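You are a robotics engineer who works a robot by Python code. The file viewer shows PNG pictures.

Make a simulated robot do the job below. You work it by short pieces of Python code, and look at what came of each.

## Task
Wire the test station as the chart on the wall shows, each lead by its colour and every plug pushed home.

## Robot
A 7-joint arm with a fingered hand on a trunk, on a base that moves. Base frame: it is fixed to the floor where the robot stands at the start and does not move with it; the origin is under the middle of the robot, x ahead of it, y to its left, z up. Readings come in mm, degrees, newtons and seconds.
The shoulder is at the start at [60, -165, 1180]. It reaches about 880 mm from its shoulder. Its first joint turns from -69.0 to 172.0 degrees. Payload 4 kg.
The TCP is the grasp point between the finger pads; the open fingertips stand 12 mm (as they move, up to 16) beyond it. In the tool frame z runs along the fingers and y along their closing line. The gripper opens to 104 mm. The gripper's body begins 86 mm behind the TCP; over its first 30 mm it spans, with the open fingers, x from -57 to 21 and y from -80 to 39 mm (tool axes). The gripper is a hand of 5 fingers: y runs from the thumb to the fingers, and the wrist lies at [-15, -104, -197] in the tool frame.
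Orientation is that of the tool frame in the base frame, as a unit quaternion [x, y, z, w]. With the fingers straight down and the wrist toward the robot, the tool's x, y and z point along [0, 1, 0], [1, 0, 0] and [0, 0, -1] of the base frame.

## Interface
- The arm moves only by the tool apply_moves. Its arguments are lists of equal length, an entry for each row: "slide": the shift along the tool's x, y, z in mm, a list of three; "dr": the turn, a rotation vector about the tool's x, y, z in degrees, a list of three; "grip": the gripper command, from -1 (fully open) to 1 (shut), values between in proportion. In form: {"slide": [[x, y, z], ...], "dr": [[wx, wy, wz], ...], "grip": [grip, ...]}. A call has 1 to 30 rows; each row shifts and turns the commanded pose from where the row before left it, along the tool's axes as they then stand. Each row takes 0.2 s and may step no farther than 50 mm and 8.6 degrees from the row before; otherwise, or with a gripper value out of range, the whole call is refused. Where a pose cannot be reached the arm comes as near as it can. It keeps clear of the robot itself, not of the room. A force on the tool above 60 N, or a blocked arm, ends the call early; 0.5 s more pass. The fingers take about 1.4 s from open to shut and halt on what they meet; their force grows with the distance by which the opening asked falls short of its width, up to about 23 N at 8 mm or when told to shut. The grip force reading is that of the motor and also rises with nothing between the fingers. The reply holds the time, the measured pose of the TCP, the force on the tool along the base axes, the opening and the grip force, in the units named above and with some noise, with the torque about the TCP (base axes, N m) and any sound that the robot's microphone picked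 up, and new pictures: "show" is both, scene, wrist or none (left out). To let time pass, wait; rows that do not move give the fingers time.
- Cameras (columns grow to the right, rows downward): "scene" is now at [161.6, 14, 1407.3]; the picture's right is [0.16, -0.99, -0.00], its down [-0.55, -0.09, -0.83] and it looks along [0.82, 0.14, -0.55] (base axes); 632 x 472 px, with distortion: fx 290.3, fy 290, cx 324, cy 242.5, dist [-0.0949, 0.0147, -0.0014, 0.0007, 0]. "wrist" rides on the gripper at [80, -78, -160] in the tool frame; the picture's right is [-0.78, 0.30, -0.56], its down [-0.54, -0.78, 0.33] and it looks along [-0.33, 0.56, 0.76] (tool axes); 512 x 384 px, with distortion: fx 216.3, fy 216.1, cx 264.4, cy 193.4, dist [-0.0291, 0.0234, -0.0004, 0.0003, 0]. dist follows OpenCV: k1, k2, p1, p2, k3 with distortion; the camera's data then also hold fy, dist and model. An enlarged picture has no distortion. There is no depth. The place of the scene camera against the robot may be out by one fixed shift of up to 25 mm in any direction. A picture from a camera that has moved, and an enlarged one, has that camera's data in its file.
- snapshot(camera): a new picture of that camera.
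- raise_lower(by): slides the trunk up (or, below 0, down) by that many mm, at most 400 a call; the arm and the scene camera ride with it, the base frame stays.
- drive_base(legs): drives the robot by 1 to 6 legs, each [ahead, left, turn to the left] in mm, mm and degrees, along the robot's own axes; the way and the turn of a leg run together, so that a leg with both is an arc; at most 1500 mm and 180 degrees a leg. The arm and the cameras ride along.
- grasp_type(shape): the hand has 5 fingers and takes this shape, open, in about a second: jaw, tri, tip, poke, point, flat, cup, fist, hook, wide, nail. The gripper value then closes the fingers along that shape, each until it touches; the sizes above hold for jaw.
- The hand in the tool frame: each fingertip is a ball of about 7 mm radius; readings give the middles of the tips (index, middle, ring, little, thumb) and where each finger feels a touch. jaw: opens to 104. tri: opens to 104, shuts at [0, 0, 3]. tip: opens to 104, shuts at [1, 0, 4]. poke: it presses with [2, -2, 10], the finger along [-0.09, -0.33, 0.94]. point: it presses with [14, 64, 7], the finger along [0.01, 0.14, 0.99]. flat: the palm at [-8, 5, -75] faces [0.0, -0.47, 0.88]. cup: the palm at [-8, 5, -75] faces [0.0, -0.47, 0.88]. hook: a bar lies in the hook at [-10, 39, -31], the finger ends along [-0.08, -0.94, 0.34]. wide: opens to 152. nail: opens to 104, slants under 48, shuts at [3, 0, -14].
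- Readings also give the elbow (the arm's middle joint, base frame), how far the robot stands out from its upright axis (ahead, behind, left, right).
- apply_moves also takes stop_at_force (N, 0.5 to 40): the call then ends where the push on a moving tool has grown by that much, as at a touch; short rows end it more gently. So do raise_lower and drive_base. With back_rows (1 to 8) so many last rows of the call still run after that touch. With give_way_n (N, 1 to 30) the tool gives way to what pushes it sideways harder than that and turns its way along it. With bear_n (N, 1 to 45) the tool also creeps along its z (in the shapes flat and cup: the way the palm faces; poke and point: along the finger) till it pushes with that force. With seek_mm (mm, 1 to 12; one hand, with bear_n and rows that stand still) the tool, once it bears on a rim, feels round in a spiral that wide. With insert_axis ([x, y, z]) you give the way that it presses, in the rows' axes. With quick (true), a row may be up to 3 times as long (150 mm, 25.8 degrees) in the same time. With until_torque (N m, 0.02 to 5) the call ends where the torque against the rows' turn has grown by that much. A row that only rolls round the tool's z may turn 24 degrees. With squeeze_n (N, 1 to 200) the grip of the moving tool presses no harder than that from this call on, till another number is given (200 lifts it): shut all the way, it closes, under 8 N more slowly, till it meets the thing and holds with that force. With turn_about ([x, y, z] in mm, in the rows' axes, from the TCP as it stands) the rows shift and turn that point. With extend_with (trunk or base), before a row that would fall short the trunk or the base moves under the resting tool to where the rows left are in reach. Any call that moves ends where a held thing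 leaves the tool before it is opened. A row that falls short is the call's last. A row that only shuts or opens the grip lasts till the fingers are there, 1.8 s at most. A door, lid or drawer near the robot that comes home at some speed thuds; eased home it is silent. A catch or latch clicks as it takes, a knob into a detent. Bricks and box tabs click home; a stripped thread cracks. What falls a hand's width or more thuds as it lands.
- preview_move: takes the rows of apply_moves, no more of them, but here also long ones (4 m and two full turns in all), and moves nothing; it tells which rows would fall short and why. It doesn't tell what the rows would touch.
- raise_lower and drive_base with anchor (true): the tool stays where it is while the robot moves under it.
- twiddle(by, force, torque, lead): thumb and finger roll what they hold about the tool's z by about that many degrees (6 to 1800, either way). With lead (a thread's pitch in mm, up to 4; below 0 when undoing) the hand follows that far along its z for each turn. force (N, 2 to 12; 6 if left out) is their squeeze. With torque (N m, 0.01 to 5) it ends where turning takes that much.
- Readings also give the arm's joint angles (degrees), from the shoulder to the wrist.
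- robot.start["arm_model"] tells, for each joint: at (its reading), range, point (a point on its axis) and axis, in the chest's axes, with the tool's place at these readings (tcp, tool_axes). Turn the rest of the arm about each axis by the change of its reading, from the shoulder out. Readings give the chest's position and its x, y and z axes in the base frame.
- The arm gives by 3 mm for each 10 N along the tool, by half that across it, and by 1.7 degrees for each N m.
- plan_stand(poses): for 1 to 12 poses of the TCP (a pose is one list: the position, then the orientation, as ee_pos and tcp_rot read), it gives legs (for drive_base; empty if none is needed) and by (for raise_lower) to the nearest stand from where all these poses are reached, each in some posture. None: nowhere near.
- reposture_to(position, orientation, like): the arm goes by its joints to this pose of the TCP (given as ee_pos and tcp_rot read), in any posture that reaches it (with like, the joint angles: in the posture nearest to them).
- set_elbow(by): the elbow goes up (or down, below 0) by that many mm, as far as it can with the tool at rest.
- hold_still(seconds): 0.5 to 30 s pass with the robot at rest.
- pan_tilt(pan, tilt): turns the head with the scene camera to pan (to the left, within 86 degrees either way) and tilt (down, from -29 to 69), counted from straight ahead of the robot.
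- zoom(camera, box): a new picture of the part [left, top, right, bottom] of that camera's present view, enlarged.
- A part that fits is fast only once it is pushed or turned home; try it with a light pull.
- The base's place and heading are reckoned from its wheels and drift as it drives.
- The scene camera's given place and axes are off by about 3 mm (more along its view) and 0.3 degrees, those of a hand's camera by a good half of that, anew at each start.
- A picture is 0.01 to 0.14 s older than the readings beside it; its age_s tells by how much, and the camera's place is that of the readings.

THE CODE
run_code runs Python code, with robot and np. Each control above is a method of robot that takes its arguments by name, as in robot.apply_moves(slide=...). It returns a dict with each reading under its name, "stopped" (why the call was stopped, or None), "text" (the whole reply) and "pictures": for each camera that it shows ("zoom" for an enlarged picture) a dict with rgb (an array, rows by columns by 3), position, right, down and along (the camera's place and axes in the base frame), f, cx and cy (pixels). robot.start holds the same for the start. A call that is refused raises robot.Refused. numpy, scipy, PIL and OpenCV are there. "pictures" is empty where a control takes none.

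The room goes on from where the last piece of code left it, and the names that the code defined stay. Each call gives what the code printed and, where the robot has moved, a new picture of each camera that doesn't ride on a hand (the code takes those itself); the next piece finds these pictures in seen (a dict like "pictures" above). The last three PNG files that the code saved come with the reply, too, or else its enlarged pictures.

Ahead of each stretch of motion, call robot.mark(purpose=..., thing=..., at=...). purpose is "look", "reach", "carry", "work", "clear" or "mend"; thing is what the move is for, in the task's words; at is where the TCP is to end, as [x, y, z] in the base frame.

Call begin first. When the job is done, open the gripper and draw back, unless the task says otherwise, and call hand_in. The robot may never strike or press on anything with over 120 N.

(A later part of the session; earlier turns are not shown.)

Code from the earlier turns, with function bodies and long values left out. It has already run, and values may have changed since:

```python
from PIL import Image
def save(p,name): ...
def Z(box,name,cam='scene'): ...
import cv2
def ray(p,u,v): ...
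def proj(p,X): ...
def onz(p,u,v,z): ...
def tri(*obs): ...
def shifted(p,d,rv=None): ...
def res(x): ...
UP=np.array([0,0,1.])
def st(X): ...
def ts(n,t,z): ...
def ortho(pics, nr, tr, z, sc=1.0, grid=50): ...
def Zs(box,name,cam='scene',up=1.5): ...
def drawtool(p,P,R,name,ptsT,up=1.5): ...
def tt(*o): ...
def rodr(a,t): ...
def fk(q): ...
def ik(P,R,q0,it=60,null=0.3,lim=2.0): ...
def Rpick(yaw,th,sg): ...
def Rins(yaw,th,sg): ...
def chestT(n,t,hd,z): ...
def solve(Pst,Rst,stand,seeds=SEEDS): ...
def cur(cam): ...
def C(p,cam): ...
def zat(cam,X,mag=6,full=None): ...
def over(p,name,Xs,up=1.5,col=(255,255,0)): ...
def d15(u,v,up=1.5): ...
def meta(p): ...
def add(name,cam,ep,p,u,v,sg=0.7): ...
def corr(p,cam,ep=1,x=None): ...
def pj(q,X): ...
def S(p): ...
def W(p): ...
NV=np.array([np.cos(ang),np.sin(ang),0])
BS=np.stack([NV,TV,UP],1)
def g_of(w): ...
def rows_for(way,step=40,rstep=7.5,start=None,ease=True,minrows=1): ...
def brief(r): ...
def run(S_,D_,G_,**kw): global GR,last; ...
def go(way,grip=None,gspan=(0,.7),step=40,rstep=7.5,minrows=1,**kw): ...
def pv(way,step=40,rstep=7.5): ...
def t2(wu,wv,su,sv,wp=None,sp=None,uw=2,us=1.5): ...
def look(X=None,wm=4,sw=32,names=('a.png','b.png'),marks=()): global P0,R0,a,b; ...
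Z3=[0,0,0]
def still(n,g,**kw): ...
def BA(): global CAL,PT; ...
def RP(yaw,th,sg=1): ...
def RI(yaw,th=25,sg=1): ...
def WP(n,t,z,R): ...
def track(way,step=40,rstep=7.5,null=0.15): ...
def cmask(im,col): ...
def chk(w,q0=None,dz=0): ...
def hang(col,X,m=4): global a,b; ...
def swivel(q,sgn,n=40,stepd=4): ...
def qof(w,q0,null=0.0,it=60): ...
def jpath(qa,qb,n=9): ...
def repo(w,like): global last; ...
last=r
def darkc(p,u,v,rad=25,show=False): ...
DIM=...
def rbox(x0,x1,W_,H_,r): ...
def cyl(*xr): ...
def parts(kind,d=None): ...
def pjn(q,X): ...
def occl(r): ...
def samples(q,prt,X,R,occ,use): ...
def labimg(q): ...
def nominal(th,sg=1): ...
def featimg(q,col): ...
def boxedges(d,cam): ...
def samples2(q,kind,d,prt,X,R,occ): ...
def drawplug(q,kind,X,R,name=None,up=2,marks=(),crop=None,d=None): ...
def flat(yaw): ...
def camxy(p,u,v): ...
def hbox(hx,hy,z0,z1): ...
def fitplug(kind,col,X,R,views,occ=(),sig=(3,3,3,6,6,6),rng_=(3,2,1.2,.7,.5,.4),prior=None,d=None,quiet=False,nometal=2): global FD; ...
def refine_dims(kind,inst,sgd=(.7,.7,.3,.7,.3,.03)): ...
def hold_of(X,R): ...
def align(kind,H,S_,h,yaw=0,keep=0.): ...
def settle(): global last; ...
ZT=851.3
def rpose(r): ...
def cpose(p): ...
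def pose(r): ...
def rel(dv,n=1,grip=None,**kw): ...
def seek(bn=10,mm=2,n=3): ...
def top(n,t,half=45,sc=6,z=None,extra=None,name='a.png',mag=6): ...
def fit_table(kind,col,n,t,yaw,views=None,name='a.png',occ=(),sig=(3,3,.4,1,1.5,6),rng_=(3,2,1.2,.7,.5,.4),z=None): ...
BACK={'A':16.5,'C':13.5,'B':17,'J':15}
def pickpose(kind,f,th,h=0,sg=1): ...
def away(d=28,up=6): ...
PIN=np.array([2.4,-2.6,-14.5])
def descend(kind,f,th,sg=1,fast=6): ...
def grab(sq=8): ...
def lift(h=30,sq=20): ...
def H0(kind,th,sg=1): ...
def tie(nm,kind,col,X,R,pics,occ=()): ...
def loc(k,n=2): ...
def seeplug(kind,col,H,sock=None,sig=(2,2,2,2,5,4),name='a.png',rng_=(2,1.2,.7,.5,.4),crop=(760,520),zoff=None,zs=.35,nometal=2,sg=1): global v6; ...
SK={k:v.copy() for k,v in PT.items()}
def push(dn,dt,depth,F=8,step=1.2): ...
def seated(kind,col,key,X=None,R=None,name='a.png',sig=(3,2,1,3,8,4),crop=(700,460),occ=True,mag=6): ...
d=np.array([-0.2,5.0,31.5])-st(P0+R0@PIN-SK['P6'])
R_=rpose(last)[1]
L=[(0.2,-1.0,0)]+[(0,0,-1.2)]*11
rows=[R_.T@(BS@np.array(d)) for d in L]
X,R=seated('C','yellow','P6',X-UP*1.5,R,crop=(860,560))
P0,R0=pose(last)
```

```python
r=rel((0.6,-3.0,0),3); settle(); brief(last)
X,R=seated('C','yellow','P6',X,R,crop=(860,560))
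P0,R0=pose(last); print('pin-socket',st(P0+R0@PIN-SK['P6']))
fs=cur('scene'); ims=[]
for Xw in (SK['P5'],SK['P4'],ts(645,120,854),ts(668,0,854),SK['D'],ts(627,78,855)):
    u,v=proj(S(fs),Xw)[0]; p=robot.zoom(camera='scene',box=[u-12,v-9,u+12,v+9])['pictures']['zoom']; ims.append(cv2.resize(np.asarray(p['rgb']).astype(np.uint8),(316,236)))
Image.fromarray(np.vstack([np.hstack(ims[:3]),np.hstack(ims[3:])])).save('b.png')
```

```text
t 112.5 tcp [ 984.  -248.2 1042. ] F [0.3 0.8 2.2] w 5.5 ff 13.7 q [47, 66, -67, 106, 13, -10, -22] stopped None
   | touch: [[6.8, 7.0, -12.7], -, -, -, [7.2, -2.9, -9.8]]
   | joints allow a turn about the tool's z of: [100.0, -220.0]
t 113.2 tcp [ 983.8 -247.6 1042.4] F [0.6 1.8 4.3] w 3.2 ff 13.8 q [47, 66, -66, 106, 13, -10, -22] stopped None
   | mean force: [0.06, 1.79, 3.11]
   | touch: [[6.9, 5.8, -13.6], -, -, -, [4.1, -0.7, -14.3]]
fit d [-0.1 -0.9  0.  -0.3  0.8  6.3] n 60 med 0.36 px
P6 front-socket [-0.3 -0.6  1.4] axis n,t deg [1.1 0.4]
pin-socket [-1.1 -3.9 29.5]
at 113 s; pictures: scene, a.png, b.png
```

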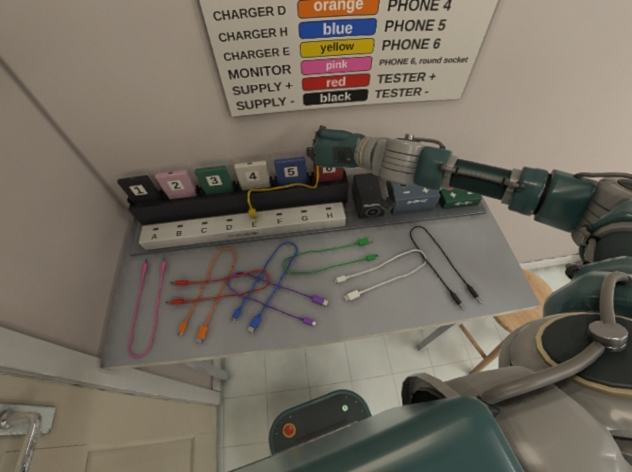

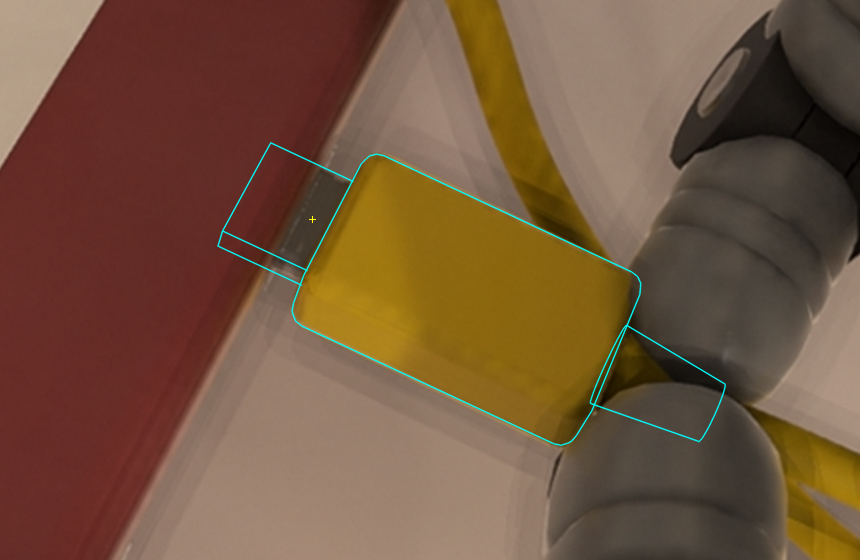

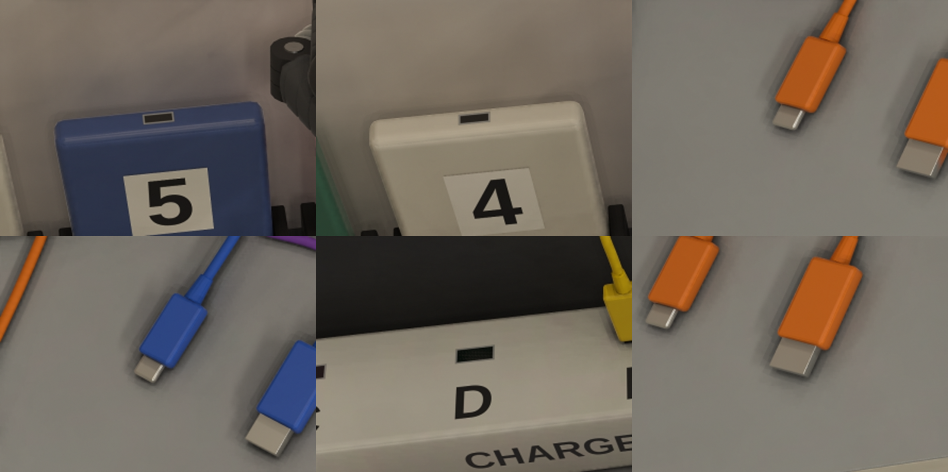

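```python
R_=rpose(last)[1]; L=[(0,0,-1.2)]*12; rows=[R_.T@(BS@np.array(d)) for d in L]
r=run(rows,[Z3]*len(rows),[1]*len(rows),stop_at_force=14); settle(); brief(last); print(last['fingertips'])
X,R=seated('C','yellow','P6',X-UP*1.5,R,crop=(860,560))
P0,R0=pose(last); print('pin-socket',st(P0+R0@PIN-SK['P6']))
```

```text
t 115.9 tcp [ 985.5 -246.  1040.8] F [0.  2.5 5.7] w 2.4 ff 14.1 q [46, 65, -66, 105, 13, -10, -22] stopped stopped in row 11: the force on the tool changed by as much as was asked; the commanded pose now lies on the row's line, as far along as the tool got
   | touch: [[8.6, 6.3, -13.3], -, -, -, [3.7, -0.7, -14.6]]
   | joints allow a turn about the tool's z of: [100.0, -220.0]
   | heard: snap
   | stopped in row 11: the force on the tool changed by as much as was asked; the commanded pose now lies on the row's line, as far along as the tool got
t 116.4 tcp [ 984.9 -247.1 1041.7] F [0.6 3.1 4.5] w 2.3 ff 13.9 q [47, 66, -67, 105, 13, -10, -22] stopped None
   | mean force: [-0.34, 2.26, 4.58]
   | touch: [[7.4, 6.5, -13.6], -, -, -, [3.5, 0.0, -16.0]]
[[4.8, 8.0, -13.8], [-7.7, -2.9, -58.8], [-25.2, -4.1, -65.0], [-37.0, -4.7, -70.8], [2.9, -5.3, -17.5]]
fit d [ 0.3 -0.4  0.4  0.5  0.3 -1.3] n 64 med 0.38 px
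P6 front-socket [ 0.1 -1.  -0.5] axis n,t deg [ 0.9 -0.9]
pin-socket [ 0.  -3.5 28.9]
at 116 s; pictures: scene, a.png
```

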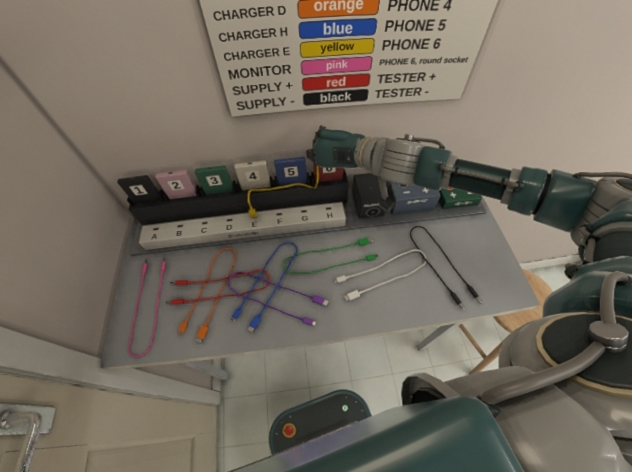

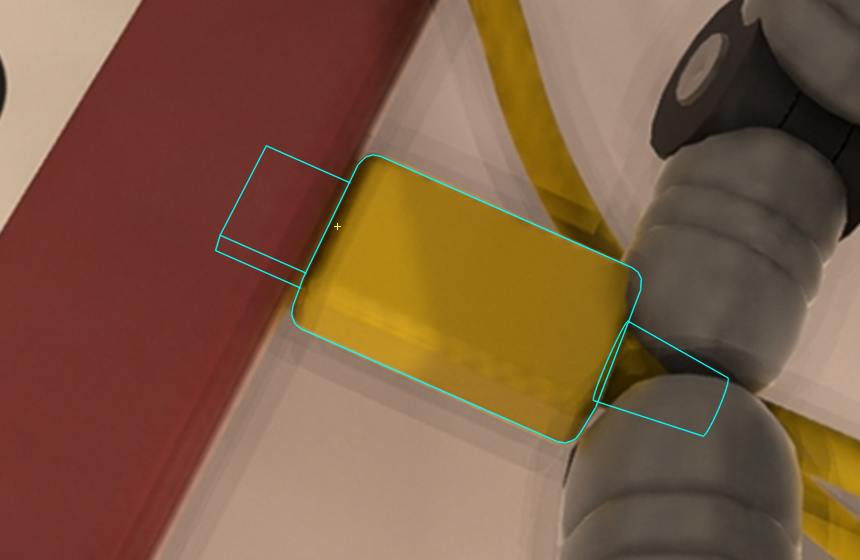

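```python
robot.mark(purpose='work',thing='yellow lead, phone plug: light pull',at=(P0+UP*2).tolist())
r=rel((0,1.5,7.5),8,stop_at_force=7); settle(); brief(last)
X,R=seated('C','yellow','P6',X,R,crop=(860,560))
```

```text
t 118.4 tcp [ 985.3 -247.3 1044.2] F [-0.1  0.8 -5.1] w 1.3 ff 14.0 q [47, 66, -67, 106, 13, -10, -22] stopped stopped in row 7: the force on the tool changed by as much as was asked; the commanded pose now lies on the row's line, as far along as the tool got
   | touch: [[5.5, 5.3, -13.3], -, -, -, [4.7, 0.6, -14.2]]
   | joints allow a turn about the tool's z of: [100.0, -220.0]
   | stopped in row 7: the force on the tool changed by as much as was asked; the commanded pose now lies on the row's line, as far along as the tool got
t 118.9 tcp [ 985.2 -247.5 1044.2] F [-1.1  1.  -4.7] w 1.3 ff 14.4 q [47, 66, -67, 106, 13, -10, -22] stopped None
   | mean force: [-0.55, 0.88, -3.49]
   | touch: [[5.6, 4.7, -13.2], -, -, -, [4.4, 0.1, -13.5]]
fit d [-1.2  0.2 -0.4 -0.1  5.2 -0.4] n 63 med 0.25 px
P6 front-socket [-0.3 -0.8  0.7] axis n,t deg [-4.3 -1.4]
at 119 s; pictures: scene, a.png
```

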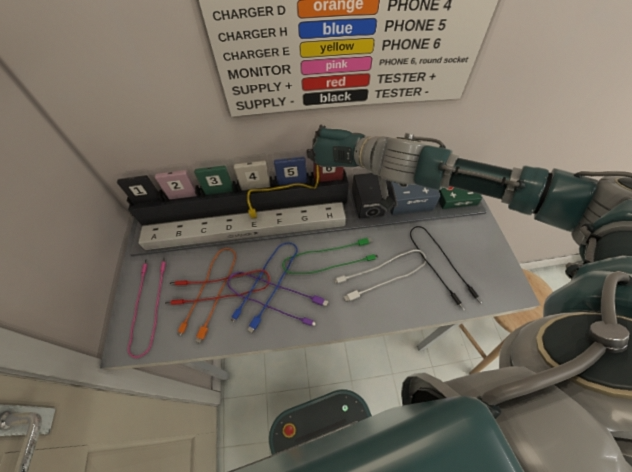

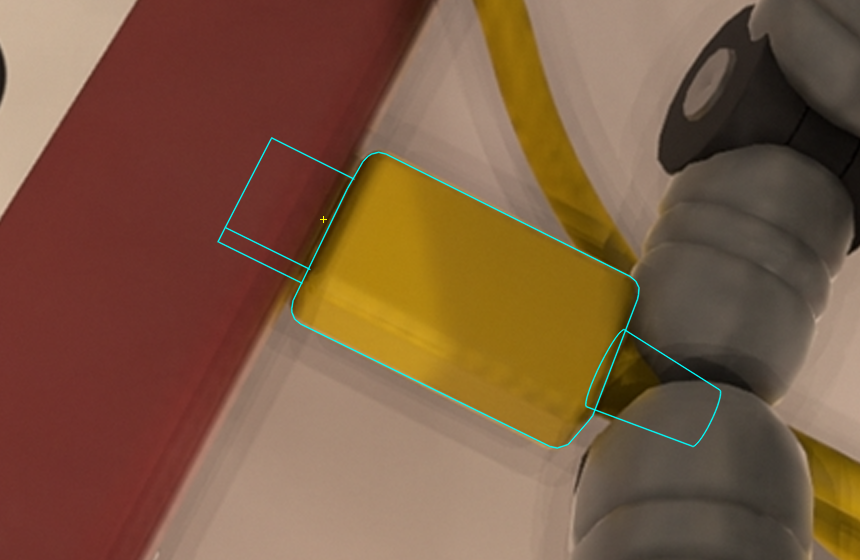

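```python
DIM['J']=dict(L=24,W=9.5,H=9.5,l=12,w=3.5,h=3.5); BACK['J']=14.5
fJ=fit_table('J','pink',831,174,0,sig=(4,4,.4,1,1.5,6),rng_=(5,3,2,1.2,.7,.5))
way=[away(35,6),WP(870,-200,1075,RI(0,32)),WP(820,20,1010,RI(0,52)),WP(812,160,930,RP(fJ[2],25,-1)@np.diag([1,1,1])),pickpose('J',fJ,25,35,-1)]
print(np.round(BS.T@way[2][1],2),np.round(BS.T@way[3][1],2))
pv(way)
```

```text
fit d [-0.3  6.4 -0.   0.3  0.9 -0.5] n 100 med 0.74 px
pink J [830.7 180.4 856. ] yaw 359.5 pitch -0.9 roll 0.3
[[-0.8  0.   0.6]
 [ 0.   1.  -0. ]
 [-0.6  0.  -0.8]] [[-0.9  0.   0.4]
 [ 0.   1.  -0. ]
 [-0.4 -0.  -0.9]]
15 rows: every row is in reach
fingertips at the last pose, as now bent (base frame): [[727.0, 410.0, 891.0], [724.0, 398.0, 938.0], [737.0, 401.0, 950.0], [745.0, 402.0, 961.0], [731.0, 398.0, 894.0]]
at 119 s; pictures: scene, a.png
```

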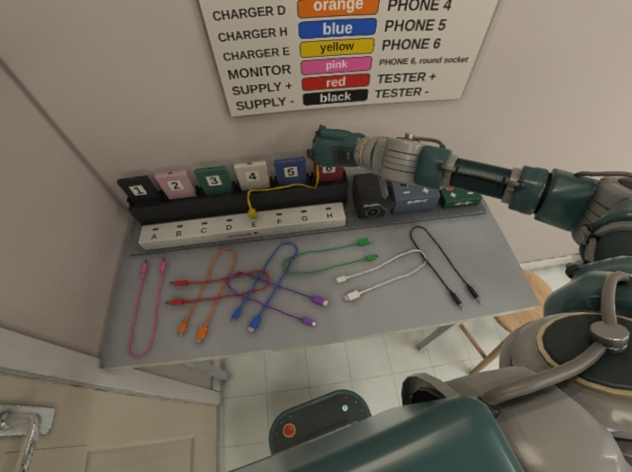

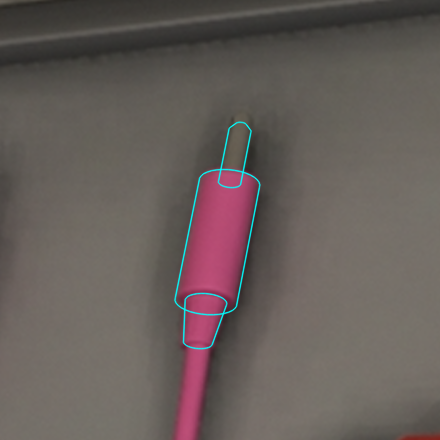

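```python
DIM['J']=dict(L=23.4,W=9.0,H=9.0,l=12.5,w=3.5,h=3.5)
robot.mark(purpose='clear',thing='yellow lead, phone plug',at=way[0][0].tolist())
r=run([rpose(last)[1].T@(-UP*1.5)],[Z3],[g_of(20)]); r=still(1,g_of(20))
robot.mark(purpose='reach',thing='pink lead, first plug',at=pickpose('J',fJ,25,0,-1)[0].tolist())
way[0]=away(35,6)
r=go(way,step=38,rstep=7); settle()
fJ=fit_table('J','pink',*fJ,views=['wrist','scene'],occ=occl(last))
save(zat('scene',(SK['P6']+SK['E'])/2,3.5),'b.png'); save(cur('wrist'),'c.png')
```

```text
t 120.1 tcp [ 983.7 -246.6 1040. ] F [ 0.4  0.3 -0.8] w 20.4 ff 0.1 q [47, 66, -67, 105, 13, -10, -22] stopped None
   | joints allow a turn about the tool's z of: [100.0, -220.0]
t 121.0 tcp [ 984.1 -247.3 1041.5] F [ 0.4  0.1 -0.7] w 20.4 ff 0.0 q [47, 66, -67, 105, 13, -10, -22] stopped None
   | mean force: [0.21, -0.06, 0.17]
   | joints allow a turn about the tool's z of: [100.0, -220.0]
t 124.5 tcp [826.  183.5 882.3] F [-0.6 -0.9  0.1] w 20.4 ff 0.1 q [52, -2, -77, 68, 32, -47, -12] stopped None
   | joints allow a turn about the tool's z of: [60.0, -60.0]
   rows 15 err [1.5 0.5 0.9] [-0.3 -0.2 -0. ]
fit d [ 1.5  0.5 -0.   0.2 -2.  -1.7] n 169 med 0.34 px
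pink J [832.2 180.9 855.8] yaw 357.8 pitch 2.0 roll 0.3
at 125 s; pictures: scene, a.png, b.png, c.png
```

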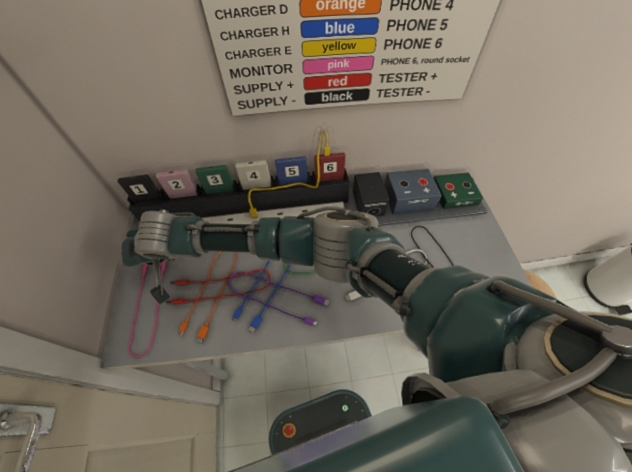

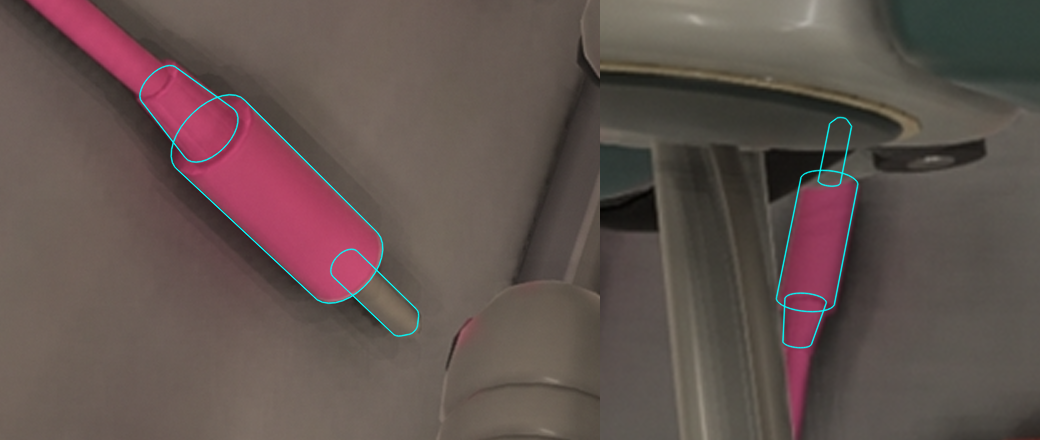

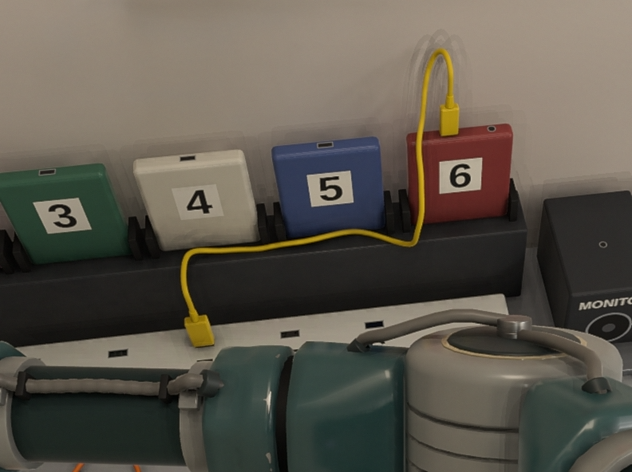

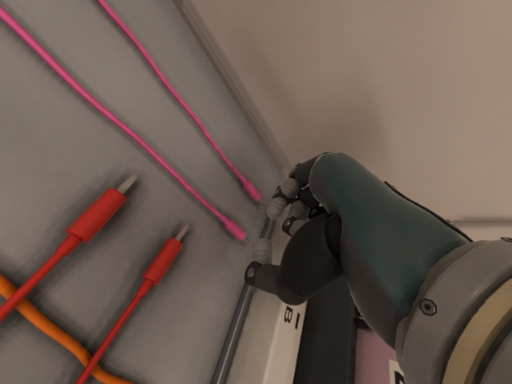

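```python
qw=W(zat('wrist',ts(822,181,856),6))
iJ=[dict(col='pink',X=ts(832,181,855.8),R=flat(358.5),views=[qw],sig=(3,3,.1,1,.3,5),occ=occl(last))]
refine_dims('J',iJ,sgd=(1,.7,.7,1,.03,.03)); DIM['J'].update(w=3.5,h=3.5)
fJ=fit_table('J','pink',*fJ,views=['wrist'],occ=occl(last),sig=(3,3,.1,1,.3,6),name='b.png')
PIN=np.array([2.4,-2.2,-14.5]); BACK['J']=14
def grab(sq=8,bn=6):
    R=rpose(last)[1]; r=still(2,1.0,squeeze_n=sq,bear_n=bn,insert_axis=(R.T@-UP).tolist()); print(r['fingertips'])
descend('J',fJ,25,-1); grab(8,7); P,R=pose(last); print('pin',st(P+R@PIN))
H=seeplug('J','pink',H0('J',25,-1),rng_=(3,2,1.2,.7,.5,.4),zs=0,sig=(3,2,1,1,2,4))
```

```text
J {'L': 23.73, 'W': 8.91, 'H': 8.91, 'l': 13.32, 'w': 3.48, 'h': 3.48} [array([832. , 180.9, 855.8])]
fit d [-0.1 -0.   0.   0.  -0.1  1. ] n 108 med 0.17 px
pink J [832.  180.9 855.8] yaw 358.8 pitch 0.1 roll 0.0
t 126.5 tcp [825.2 183.6 852.4] F [ 0.3 -0.6  0.1] w 20.4 ff 0.0 q [53, -2, -83, 64, 32, -41, -8] stopped None
   | joints allow a turn about the tool's z of: [60.0, -60.0]
   rows 3 err [-1.2  0.4 -0.1] [ 0.2 -0.   0.2]
t 128.3 tcp [825.3 181.9 846.2] F [-0.4  0.4  1. ] w 20.7 ff 0.0 q [55, -2, -86, 63, 34, -38, -6] stopped stopped in row 7: the force on the tool changed by as much as was asked; the commanded pose now lies on the row's line, as far along as the tool got
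   | touch: [[6.6, 13.5, -6.6], -, -, -, [7.8, -12.9, -7.6]]
   | joints allow a turn about the tool's z of: [60.0, -50.0]
   | stopped in row 7: the force on the tool changed by as much as was asked; the commanded pose now lies on the row's line, as far along as the tool got
   rows 7 err [-1.  -1.3  3.8] [0.2 0.1 0.3]
pin [817.  179.8 858.4]
t 129.8 tcp [825.3 183.1 845.6] F [1.1 1.8 5.9] w 6.6 ff 7.8 q [55, -2, -86, 62, 34, -38, -6] stopped None
   | mean force: [0.14, 2.2, 7.23]
   | touch: [[3.4, 5.7, -8.6], -, -, -, [-0.3, -5.2, -10.2]]
   | joints allow a turn about the tool's z of: [60.0, -50.0]
[[3.3, 8.0, -15.0], [-9.2, -2.9, -49.9], [-26.0, -6.9, -58.1], [-35.8, -7.8, -63.4], [1.7, -11.9, -16.2]]
pin [816.9 180.9 857.7]
fit d [-0.5  1.1  0.  -0.   1.   1.8] n 29 med 0.39 px
in tool [-8.5 -3.9 -6. ] pitch 24.0 back 13.5 | tip [843.7 178.3 854.9] axis n,t deg [57.2 -2.8] yaw -2.8
at 130 s; pictures: scene, b.png, a.png
```

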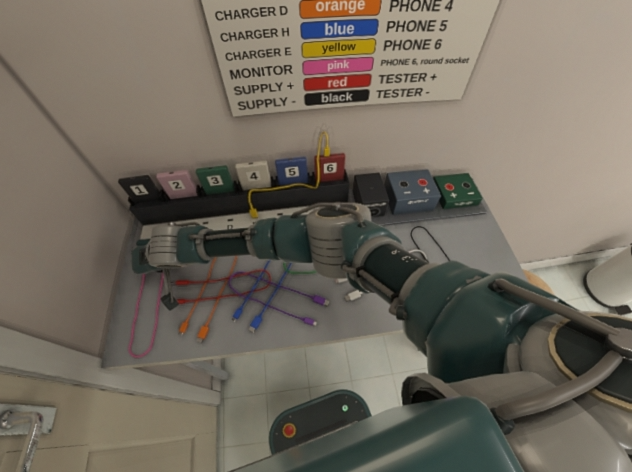

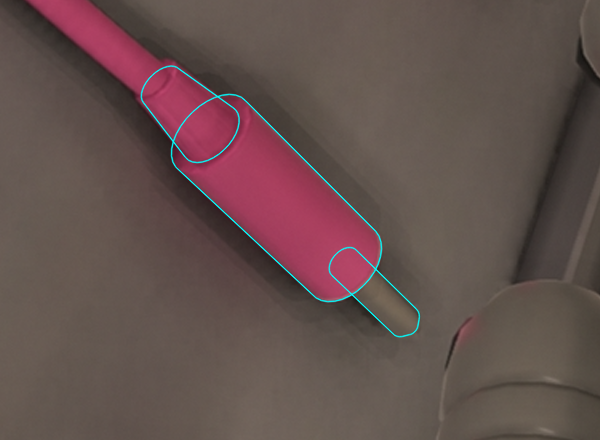

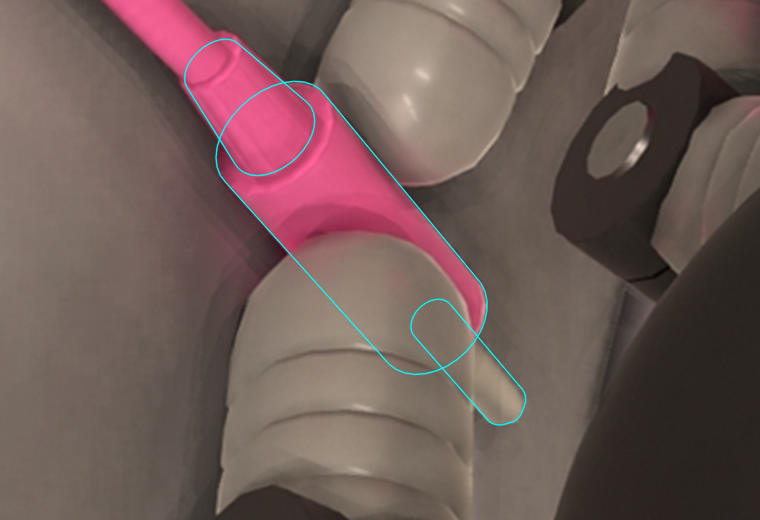

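```python
robot.mark(purpose='carry',thing='pink lead, first plug',at=(SK['P6r']+UP*25).tolist())
lift(40,12); settle(); brief(last); print(last['fingertips'])
H=seeplug('J','pink',H,zs=0,sig=(3,1.5,1,1,4,4))
way=[WP(790,185,1080,RP(-10,20,-1)),WP(770,170,1300,RP(-30,18,-1)),WP(750,20,1320,RP(-55,15,-1)),WP(740,-150,1300,RP(-60,15,-1))]
way2=[WP(748,-152,1270,RP(-62,15,-1)),WP(800,-170,1200,RP(-95,15,-1)),WP(890,-240,1130,RP(-140,-15,-1)),WP(960,-277,1085,RI(22,25,-1))]
pv(way); pv(way+way2); track(way+way2)
```

```text
t 131.4 tcp [827.2 181.7 881.8] F [-0.2  0.8 -0.4] w 3.1 ff 5.9 q [57, 0, -85, 68, 35, -43, -5] stopped None
   | touch: [[0.9, 1.9, -9.5], -, -, -, [0.3, -5.4, -6.9]]
   | joints allow a turn about the tool's z of: [70.0, -60.0]
   rows 6 err [ 1.9 -1.4 -3.8] [-0.2 -0.  -0. ]
t 131.9 tcp [827.2 181.7 881.9] F [ 1.  -0.6 -0.1] w 3.1 ff 5.5 q [57, 0, -85, 68, 35, -43, -5] stopped None
   | mean force: [-0.07, -0.02, -0.36]
   | touch: [[1.1, 2.0, -8.6], -, -, -, [-0.1, -5.4, -8.3]]
[[3.8, 8.0, -12.8], [-8.5, -1.9, -58.0], [-25.6, -5.7, -64.8], [-36.6, -6.2, -70.3], [2.7, -12.1, -14.6]]
fit d [-0.3  0.8  0.1 -0.   4.6 -0.9] n 29 med 0.28 px
in tool [-8.1 -4.7 -6.1] pitch 19.3 back 12.8 | tip [845.2 176.4 892.2] axis n,t deg [57. -2.] yaw -2.0 
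20 rows: every row is in reach
fingertips at the last pose, as now bent (base frame): [[757.0, 73.0, 1300.0], [751.0, 65.0, 1347.0], [758.0, 54.0, 1358.0], [765.0, 46.0, 1365.0], [743.0, 58.0, 1302.0]]
30 rows: every row is in reach
fingertips at the last pose, as now bent (base frame): [[1005.0, -5.0, 1087.0], [962.0, -25.0, 1095.0], [950.0, -31.0, 1083.0], [942.0, -36.0, 1075.0], [991.0, 10.0, 1087.0]]
0 [827. 182. 882.] [ 57.  -0. -84.  68.  35. -43.  -6.] e0 0 wr [ 755.   78. 1066.] el [ 689. -232. 1115.]
3 [810. 185. 977.] [ 62.   0. -78.  80.  37. -59.   1.] e0 0 wr [ 738.   87. 1165.] el [ 706. -232. 1144.]
6 [ 795.  186. 1092.] [ 73.  -1. -74.  86.  45. -73.  11.] e0 0 wr [ 722.   94. 1282.] el [ 728. -218. 1208.]
9 [ 783.  180. 1228.] [ 93.  -4. -72.  84.  58. -83.  24.] e0 0 wr [ 698.  102. 1420.] el [ 736. -201. 1323.]
12 [ 774.  155. 1293.] [108.  -2. -78.  84.  70. -86.  38.] e0 0 wr [ 678.   94. 1485.] el [ 722. -214. 1408.]
15 [ 757.   28. 1306.] [119.  15. -85. 104.  81. -91.  60.] e0 0 wr [ 651.   -5. 1501.] el [ 713. -317. 1465.]
18 [ 741. -108. 1300.] [126.  37. -89. 124.  88. -90.  63.] e0 0 wr [ 633. -132. 1494.] el [ 677. -449. 1470.]
21 [ 756. -157. 1249.] [123.  45. -95. 132.  81. -90.  68.] e0 0 wr [ 646. -169. 1443.] el [ 671. -489. 1440.]
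24 [ 787. -170. 1202.] [ 121.   39. -104.  127.   76.  -95.   87.] e0 0 wr [ 681. -141. 1396.] el [ 690. -459. 1438.]
27 [ 822. -188. 1167.] [ 118.   40. -110.  123.   72.  -96.  104.] e0 0 wr [ 718. -146. 1360.] el [ 697. -460. 1422.]
30 [ 859. -218. 1137.] [ 110.   46. -108.  121.   63.  -96.  120.] e0 0 wr [ 748. -179. 1328.] el [ 694. -491. 1381.]
33 [ 895. -242. 1114.] [ 100.   51. -103.  118.   56.  -96.  134.] e0 0 wr [ 774. -205. 1299.] el [ 689. -512. 1338.]
36 [ 928. -258. 1096.] [ 82.  57. -92. 121.  31. -92. 148.] e0 0 wr [ 760. -234. 1242.] el [ 668. -539. 1273.]
39 [ 960. -270. 1081.] [ 54.  56. -70. 119.   3. -89. 158.] e0 0 wr [ 758. -247. 1175.] el [ 638. -544. 1186.]
41 [ 972. -274. 1077.] [ 35.  50. -51. 116. -12. -85. 155.] e0 0 wr [ 761. -247. 1146.] el [ 607. -527. 1118.]
at 132 s; pictures: scene, a.png
```

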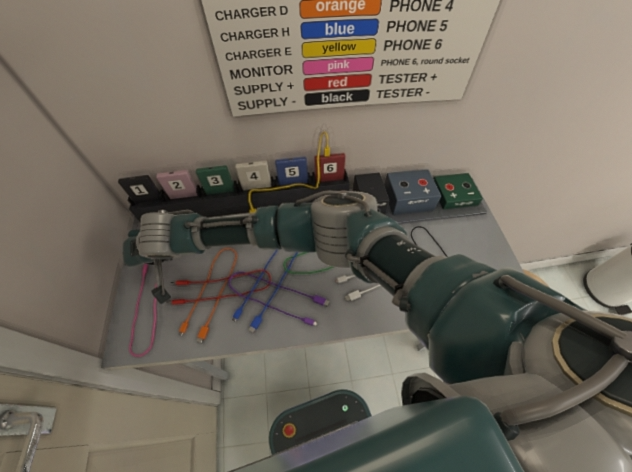

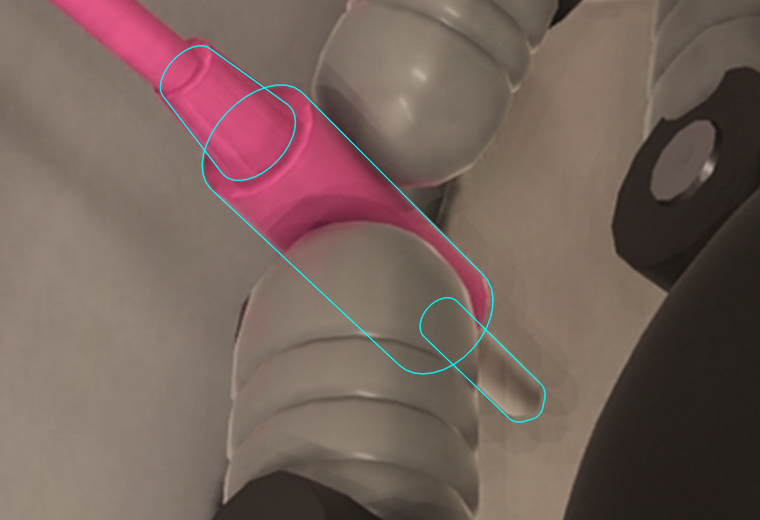

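```python
r=go(way,step=28,rstep=6); r=robot.hold_still(seconds=2.0); last=r
H=seeplug('J','pink',H,zs=0,sig=(3,1.5,1,1,4,4),name='c.png')
X=hang('pink',ts(715,-110,885),3); P,R=pose(last); print(st(P+R@PIN))
```

```text
t 136.9 tcp [ 752.8    8.5 1307. ] F [-0.5  0.1  0. ] w 0.0 ff 12.0 q [119, 16, -84, 107, 81, -94, 63] stopped stopped in row 23: the held thing left the tool; the commanded pose is now the measured one
   | joints allow a turn about the tool's z of: [110.0, -150.0]
   | heard: thud
   | stopped in row 23: the held thing left the tool; the commanded pose is now the measured one
   rows 28 err [  8.9 161.4  21.4] [0.  0.1 4.5]
numpy/_core/fromnumeric.py:3860: RuntimeWarning: Mean of empty slice.
  return _methods._mean(a, axis=axis, dtype=dtype,
numpy/_core/_methods.py:144: RuntimeWarning: invalid value encountered in scalar divide
  ret = ret.dtype.type(ret / rcount)
fit d [0. 0. 0. 0. 0. 0.] n 0 med nan px
in tool [-8.1 -4.7 -6.1] pitch 19.3 back 12.8 | tip [ 760.8   -9.5 1313. ] axis n,t deg [ 31.6 -47.6] yaw -47.7 
[(168, 154), (34, 239)] [ 644.2   -1.  1107.9] [15.7, 15.7]
[ 748.5   13.2 1319.5]
at 139 s; pictures: scene, c.png, a.png, b.png
```

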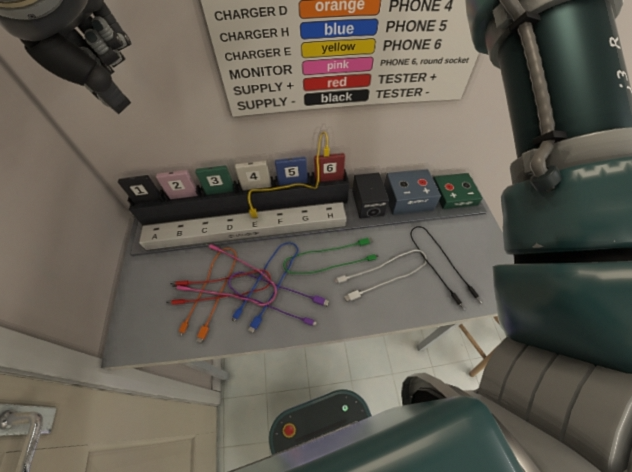

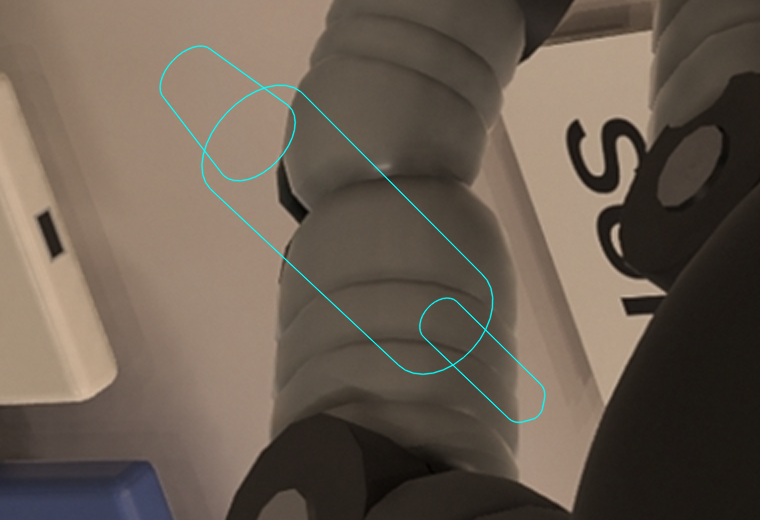

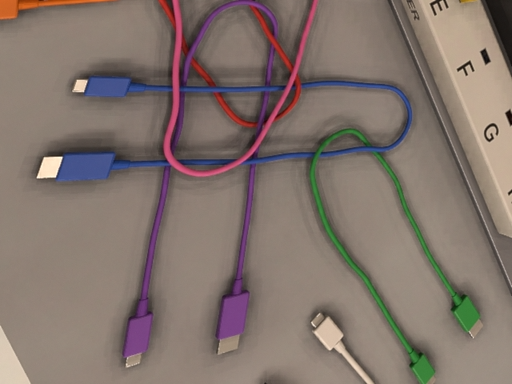

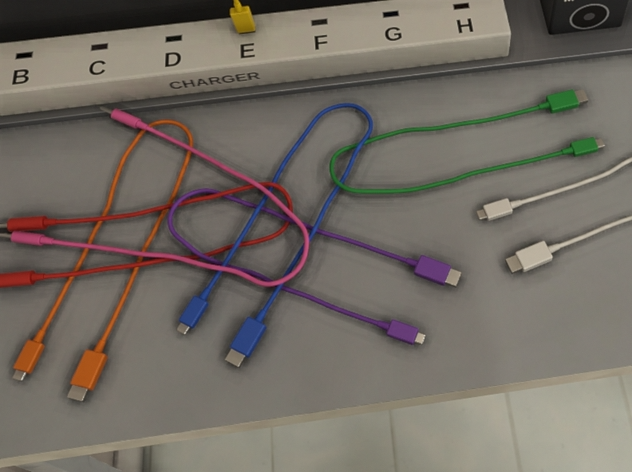

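```python
def tmap(nr=(580,900),tr=(-720,300),sc=1.4,name='a.png',grid=50,mag=3.2,z=None):
    fs=cur('scene'); ps=[S(fs)]; z=ZT+4 if z is None else z
    stp=620/mag
    for t in np.arange(tr[0]+stp/2,tr[1]+stp/2,stp*1.2):
        for n in np.arange(nr[0]+stp*.4,nr[1]+stp*.3,stp*.9): ps.append(S(zat('scene',ts(n,t,z),mag,fs)))
    Image.fromarray(ortho(ps,nr,tr,z,sc,grid)).save(name)
tmap((600,900),(-120,260),3,grid=20,mag=5)
save(W(zat('wrist',ts(790,90,855),3.5)),'b.png')
```

```text
at 139 s; pictures: a.png, b.png
```

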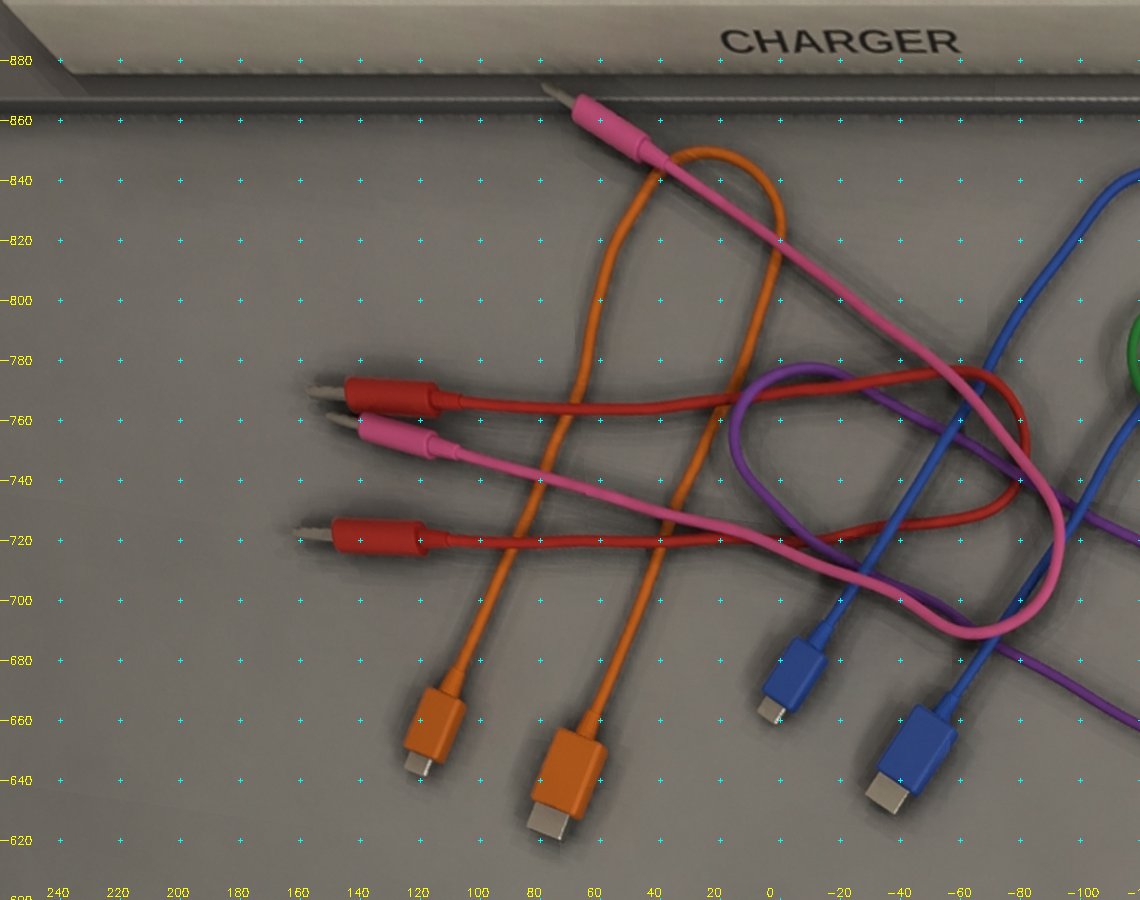

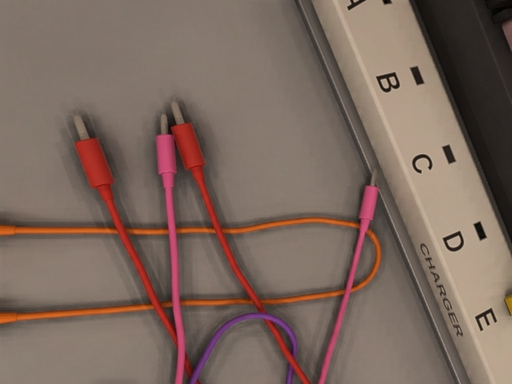

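```python
fJ=fit_table('J','pink',758,139,76,sig=(3,3,.5,1,1.5,6),name='b.png')
Rd=RP(86,4); TH_T=np.array([0,-40.,2.5])
aJ=np.array([np.cos(np.radians(fJ[2])),np.sin(np.radians(fJ[2]))]); cJ=np.array(fJ[:2])-aJ*10; print(cJ)
def thumbpose(n,t,z): return (ts(n,t,z)-Rd@TH_T,Rd)
way=[WP(780,90,1080,RP(105,-3)),thumbpose(*cJ,ZT+9+7.5+25)]
pv(way+[thumbpose(748,188,ZT+16)])
robot.mark(purpose='mend',thing='pink lead: slide its plug clear of the red plug',at=thumbpose(748,188,ZT+16)[0].tolist())
r=go(way,grip=g_of(62),step=38); settle(); print(last['fingertips'])
P,R=pose(last); ft=np.array(last['fingertips']); T=[P+R@ft[0],P+R@ft[4]]; print(st(T[0]),st(T[1]))
fJ=fit_table('J','pink',*fJ,views=['wrist'],occ=[(T[1],11)],sig=(3,3,.2,1,1.5,6),name='b.png')
_=over(W(zat('wrist',T[1]-UP*15+NV*15,2.5)),'a.png',T,2)
```

```text
fit d [-1.2  0.2 -0.1 -0.1  0.6 -1.9] n 112 med 0.26 px
pink J [757.5 137.9 855.7] yaw 74.1 pitch -0.6 roll -0.1
[754.8 128.3]
13 rows: every row is in reach
fingertips at the last pose, as now bent (base frame): [[706.0, 403.0, 885.0], [706.0, 385.0, 929.0], [707.0, 368.0, 935.0], [708.0, 355.0, 939.0], [698.0, 397.0, 887.0]]
t 141.9 tcp [794.9 124.9 896.2] F [0.3 0.3 0. ] w 61.8 ff 0.2 q [67, -4, -100, 77, 31, -84, 109] stopped None
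   | joints allow a turn about the tool's z of: [50.0, -80.0]
   rows 12 err [ 0.3 -0.4  0.9] [-0.3 -0.3  0.3]
[[-0.2, 38.2, -4.2], [-8.0, -4.1, -48.0], [-23.9, -6.8, -55.4], [-36.8, -8.3, -61.7], [0.1, -38.7, -5.3]]
[833.1 122.1 899.8] [756.3 127.3 900.6]
fit d [ 2.2  1.1  0.1 -0.2  2.6 -0.9] n 137 med 0.16 px
pink J [757.  140.3 855.8] yaw 73.1 pitch -2.6 roll -0.2
at 142 s; pictures: scene, b.png, a.png
```

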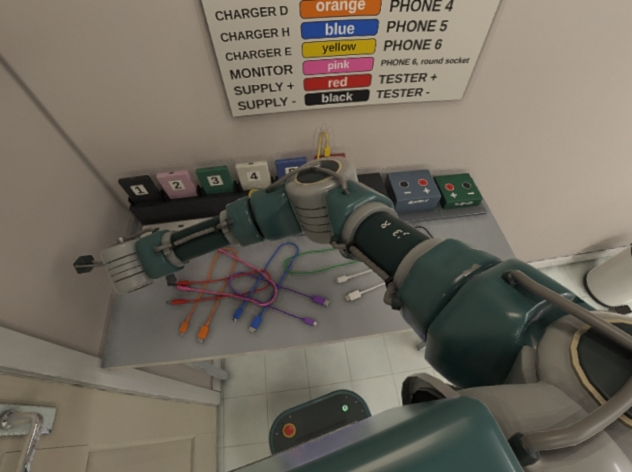

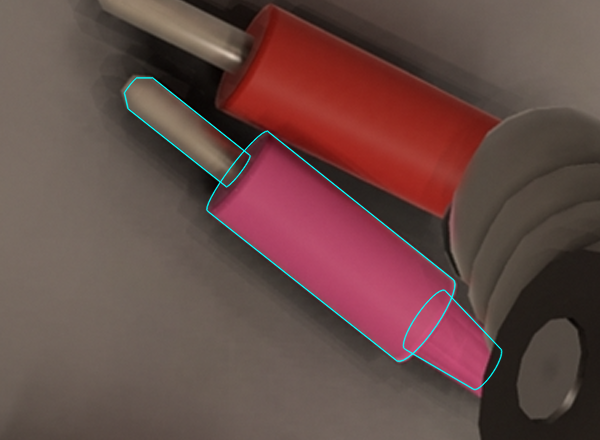

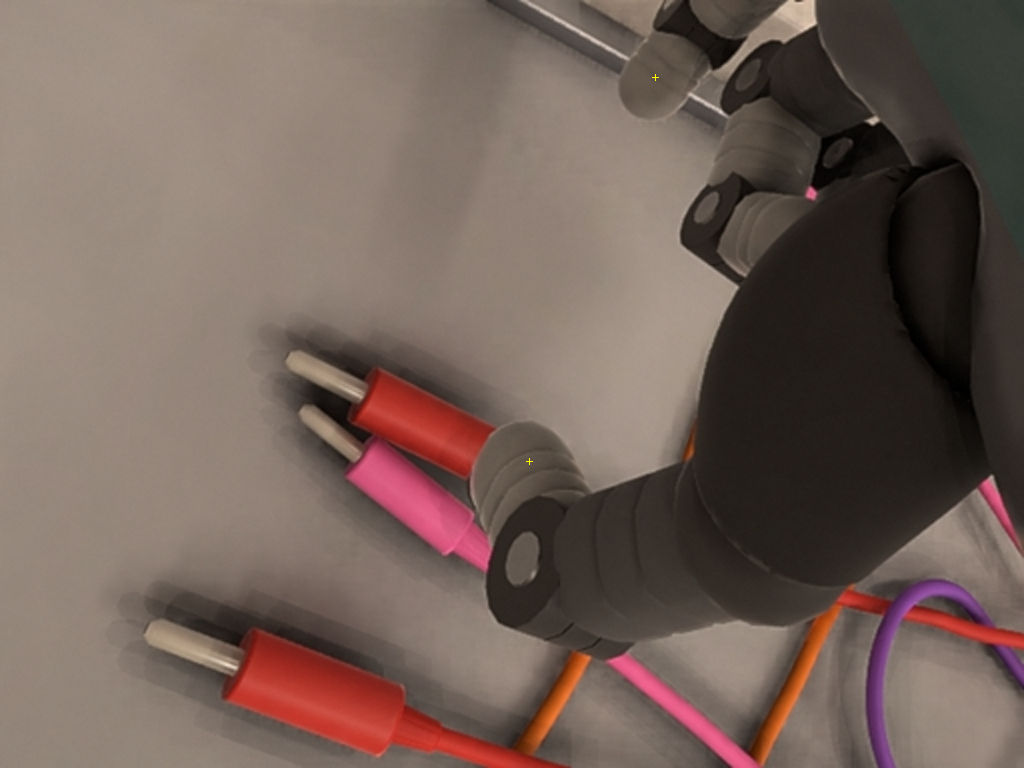

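```python
r=rel((-1.2,2.5,-27),3)
r=rel((0,0,-10),7,stop_at_force=2); P,R=pose(last); print(st(P+R@np.array(last['fingertips'][4])))
_=over(W(zat('wrist',P+R@np.array(last['fingertips'][4]),4)),'a.png',[],1.5)
```

```text
t 143.4 tcp [795.2 127.3 868.9] F [ 0.3 -0.6  0.4] w 61.8 ff 0.1 q [61, -5, -97, 73, 25, -83, 106] stopped None
   | joints allow a turn about the tool's z of: [50.0, -80.0]
t 145.2 tcp [795.3 127.1 862.7] F [ 1.  -0.2  1.5] w 61.7 ff 0.0 q [58, -5, -93, 72, 21, -84, 103] stopped stopped in row 6: the force on the tool changed by as much as was asked; the commanded pose now lies on the row's line, as far along as the tool got
   | touch: [-, -, -, -, [-4.1, -38.3, 4.9]]
   | joints allow a turn about the tool's z of: [50.0, -80.0]
   | stopped in row 6: the force on the tool changed by as much as was asked; the commanded pose now lies on the row's line, as far along as the tool got
[757.3 129.6 866.2]
at 146 s; pictures: scene, a.png
```

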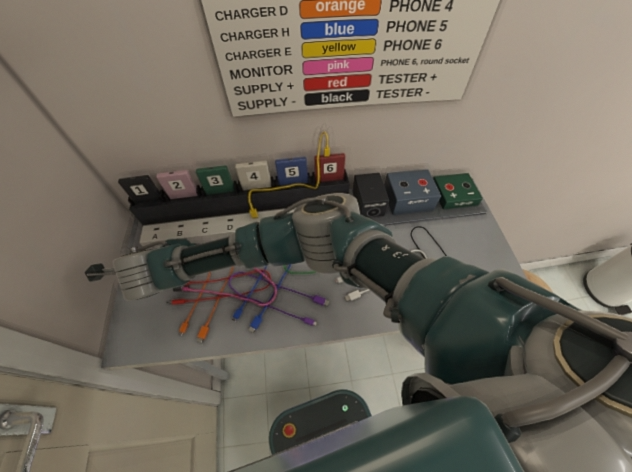

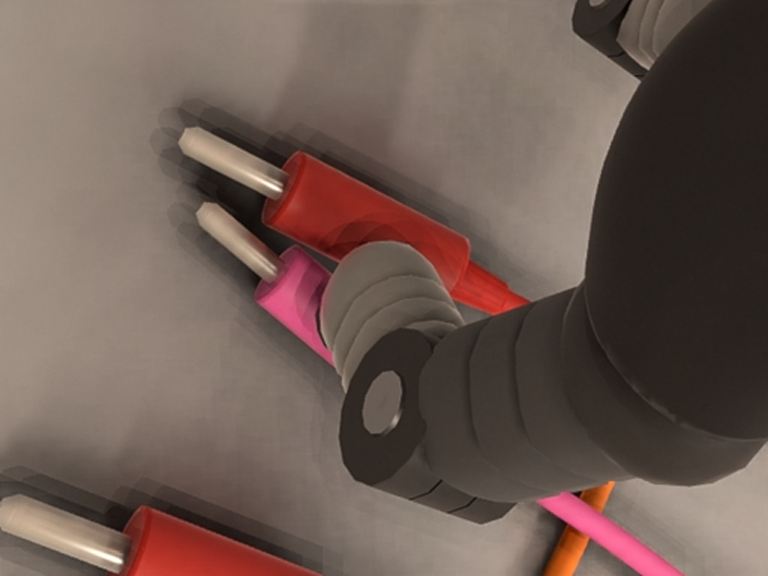

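```python
r=rel((-4,22,0),5,bear_n=2.0); P,R=pose(last); print(st(P+R@np.array(last['fingertips'][4])))
_=over(W(zat('wrist',P+R@np.array(last['fingertips'][4]),4)),'a.png',[],1.5)
```

```text
t 150.6 tcp [791.2 148.4 861. ] F [ 0.1 -0.8  0.1] w 61.6 ff 0.0 q [57, -9, -93, 67, 21, -83, 102] stopped None
   | joints allow a turn about the tool's z of: [30.0, -80.0]
[752.9 150.  865.1]
at 151 s; pictures: scene, a.png
```

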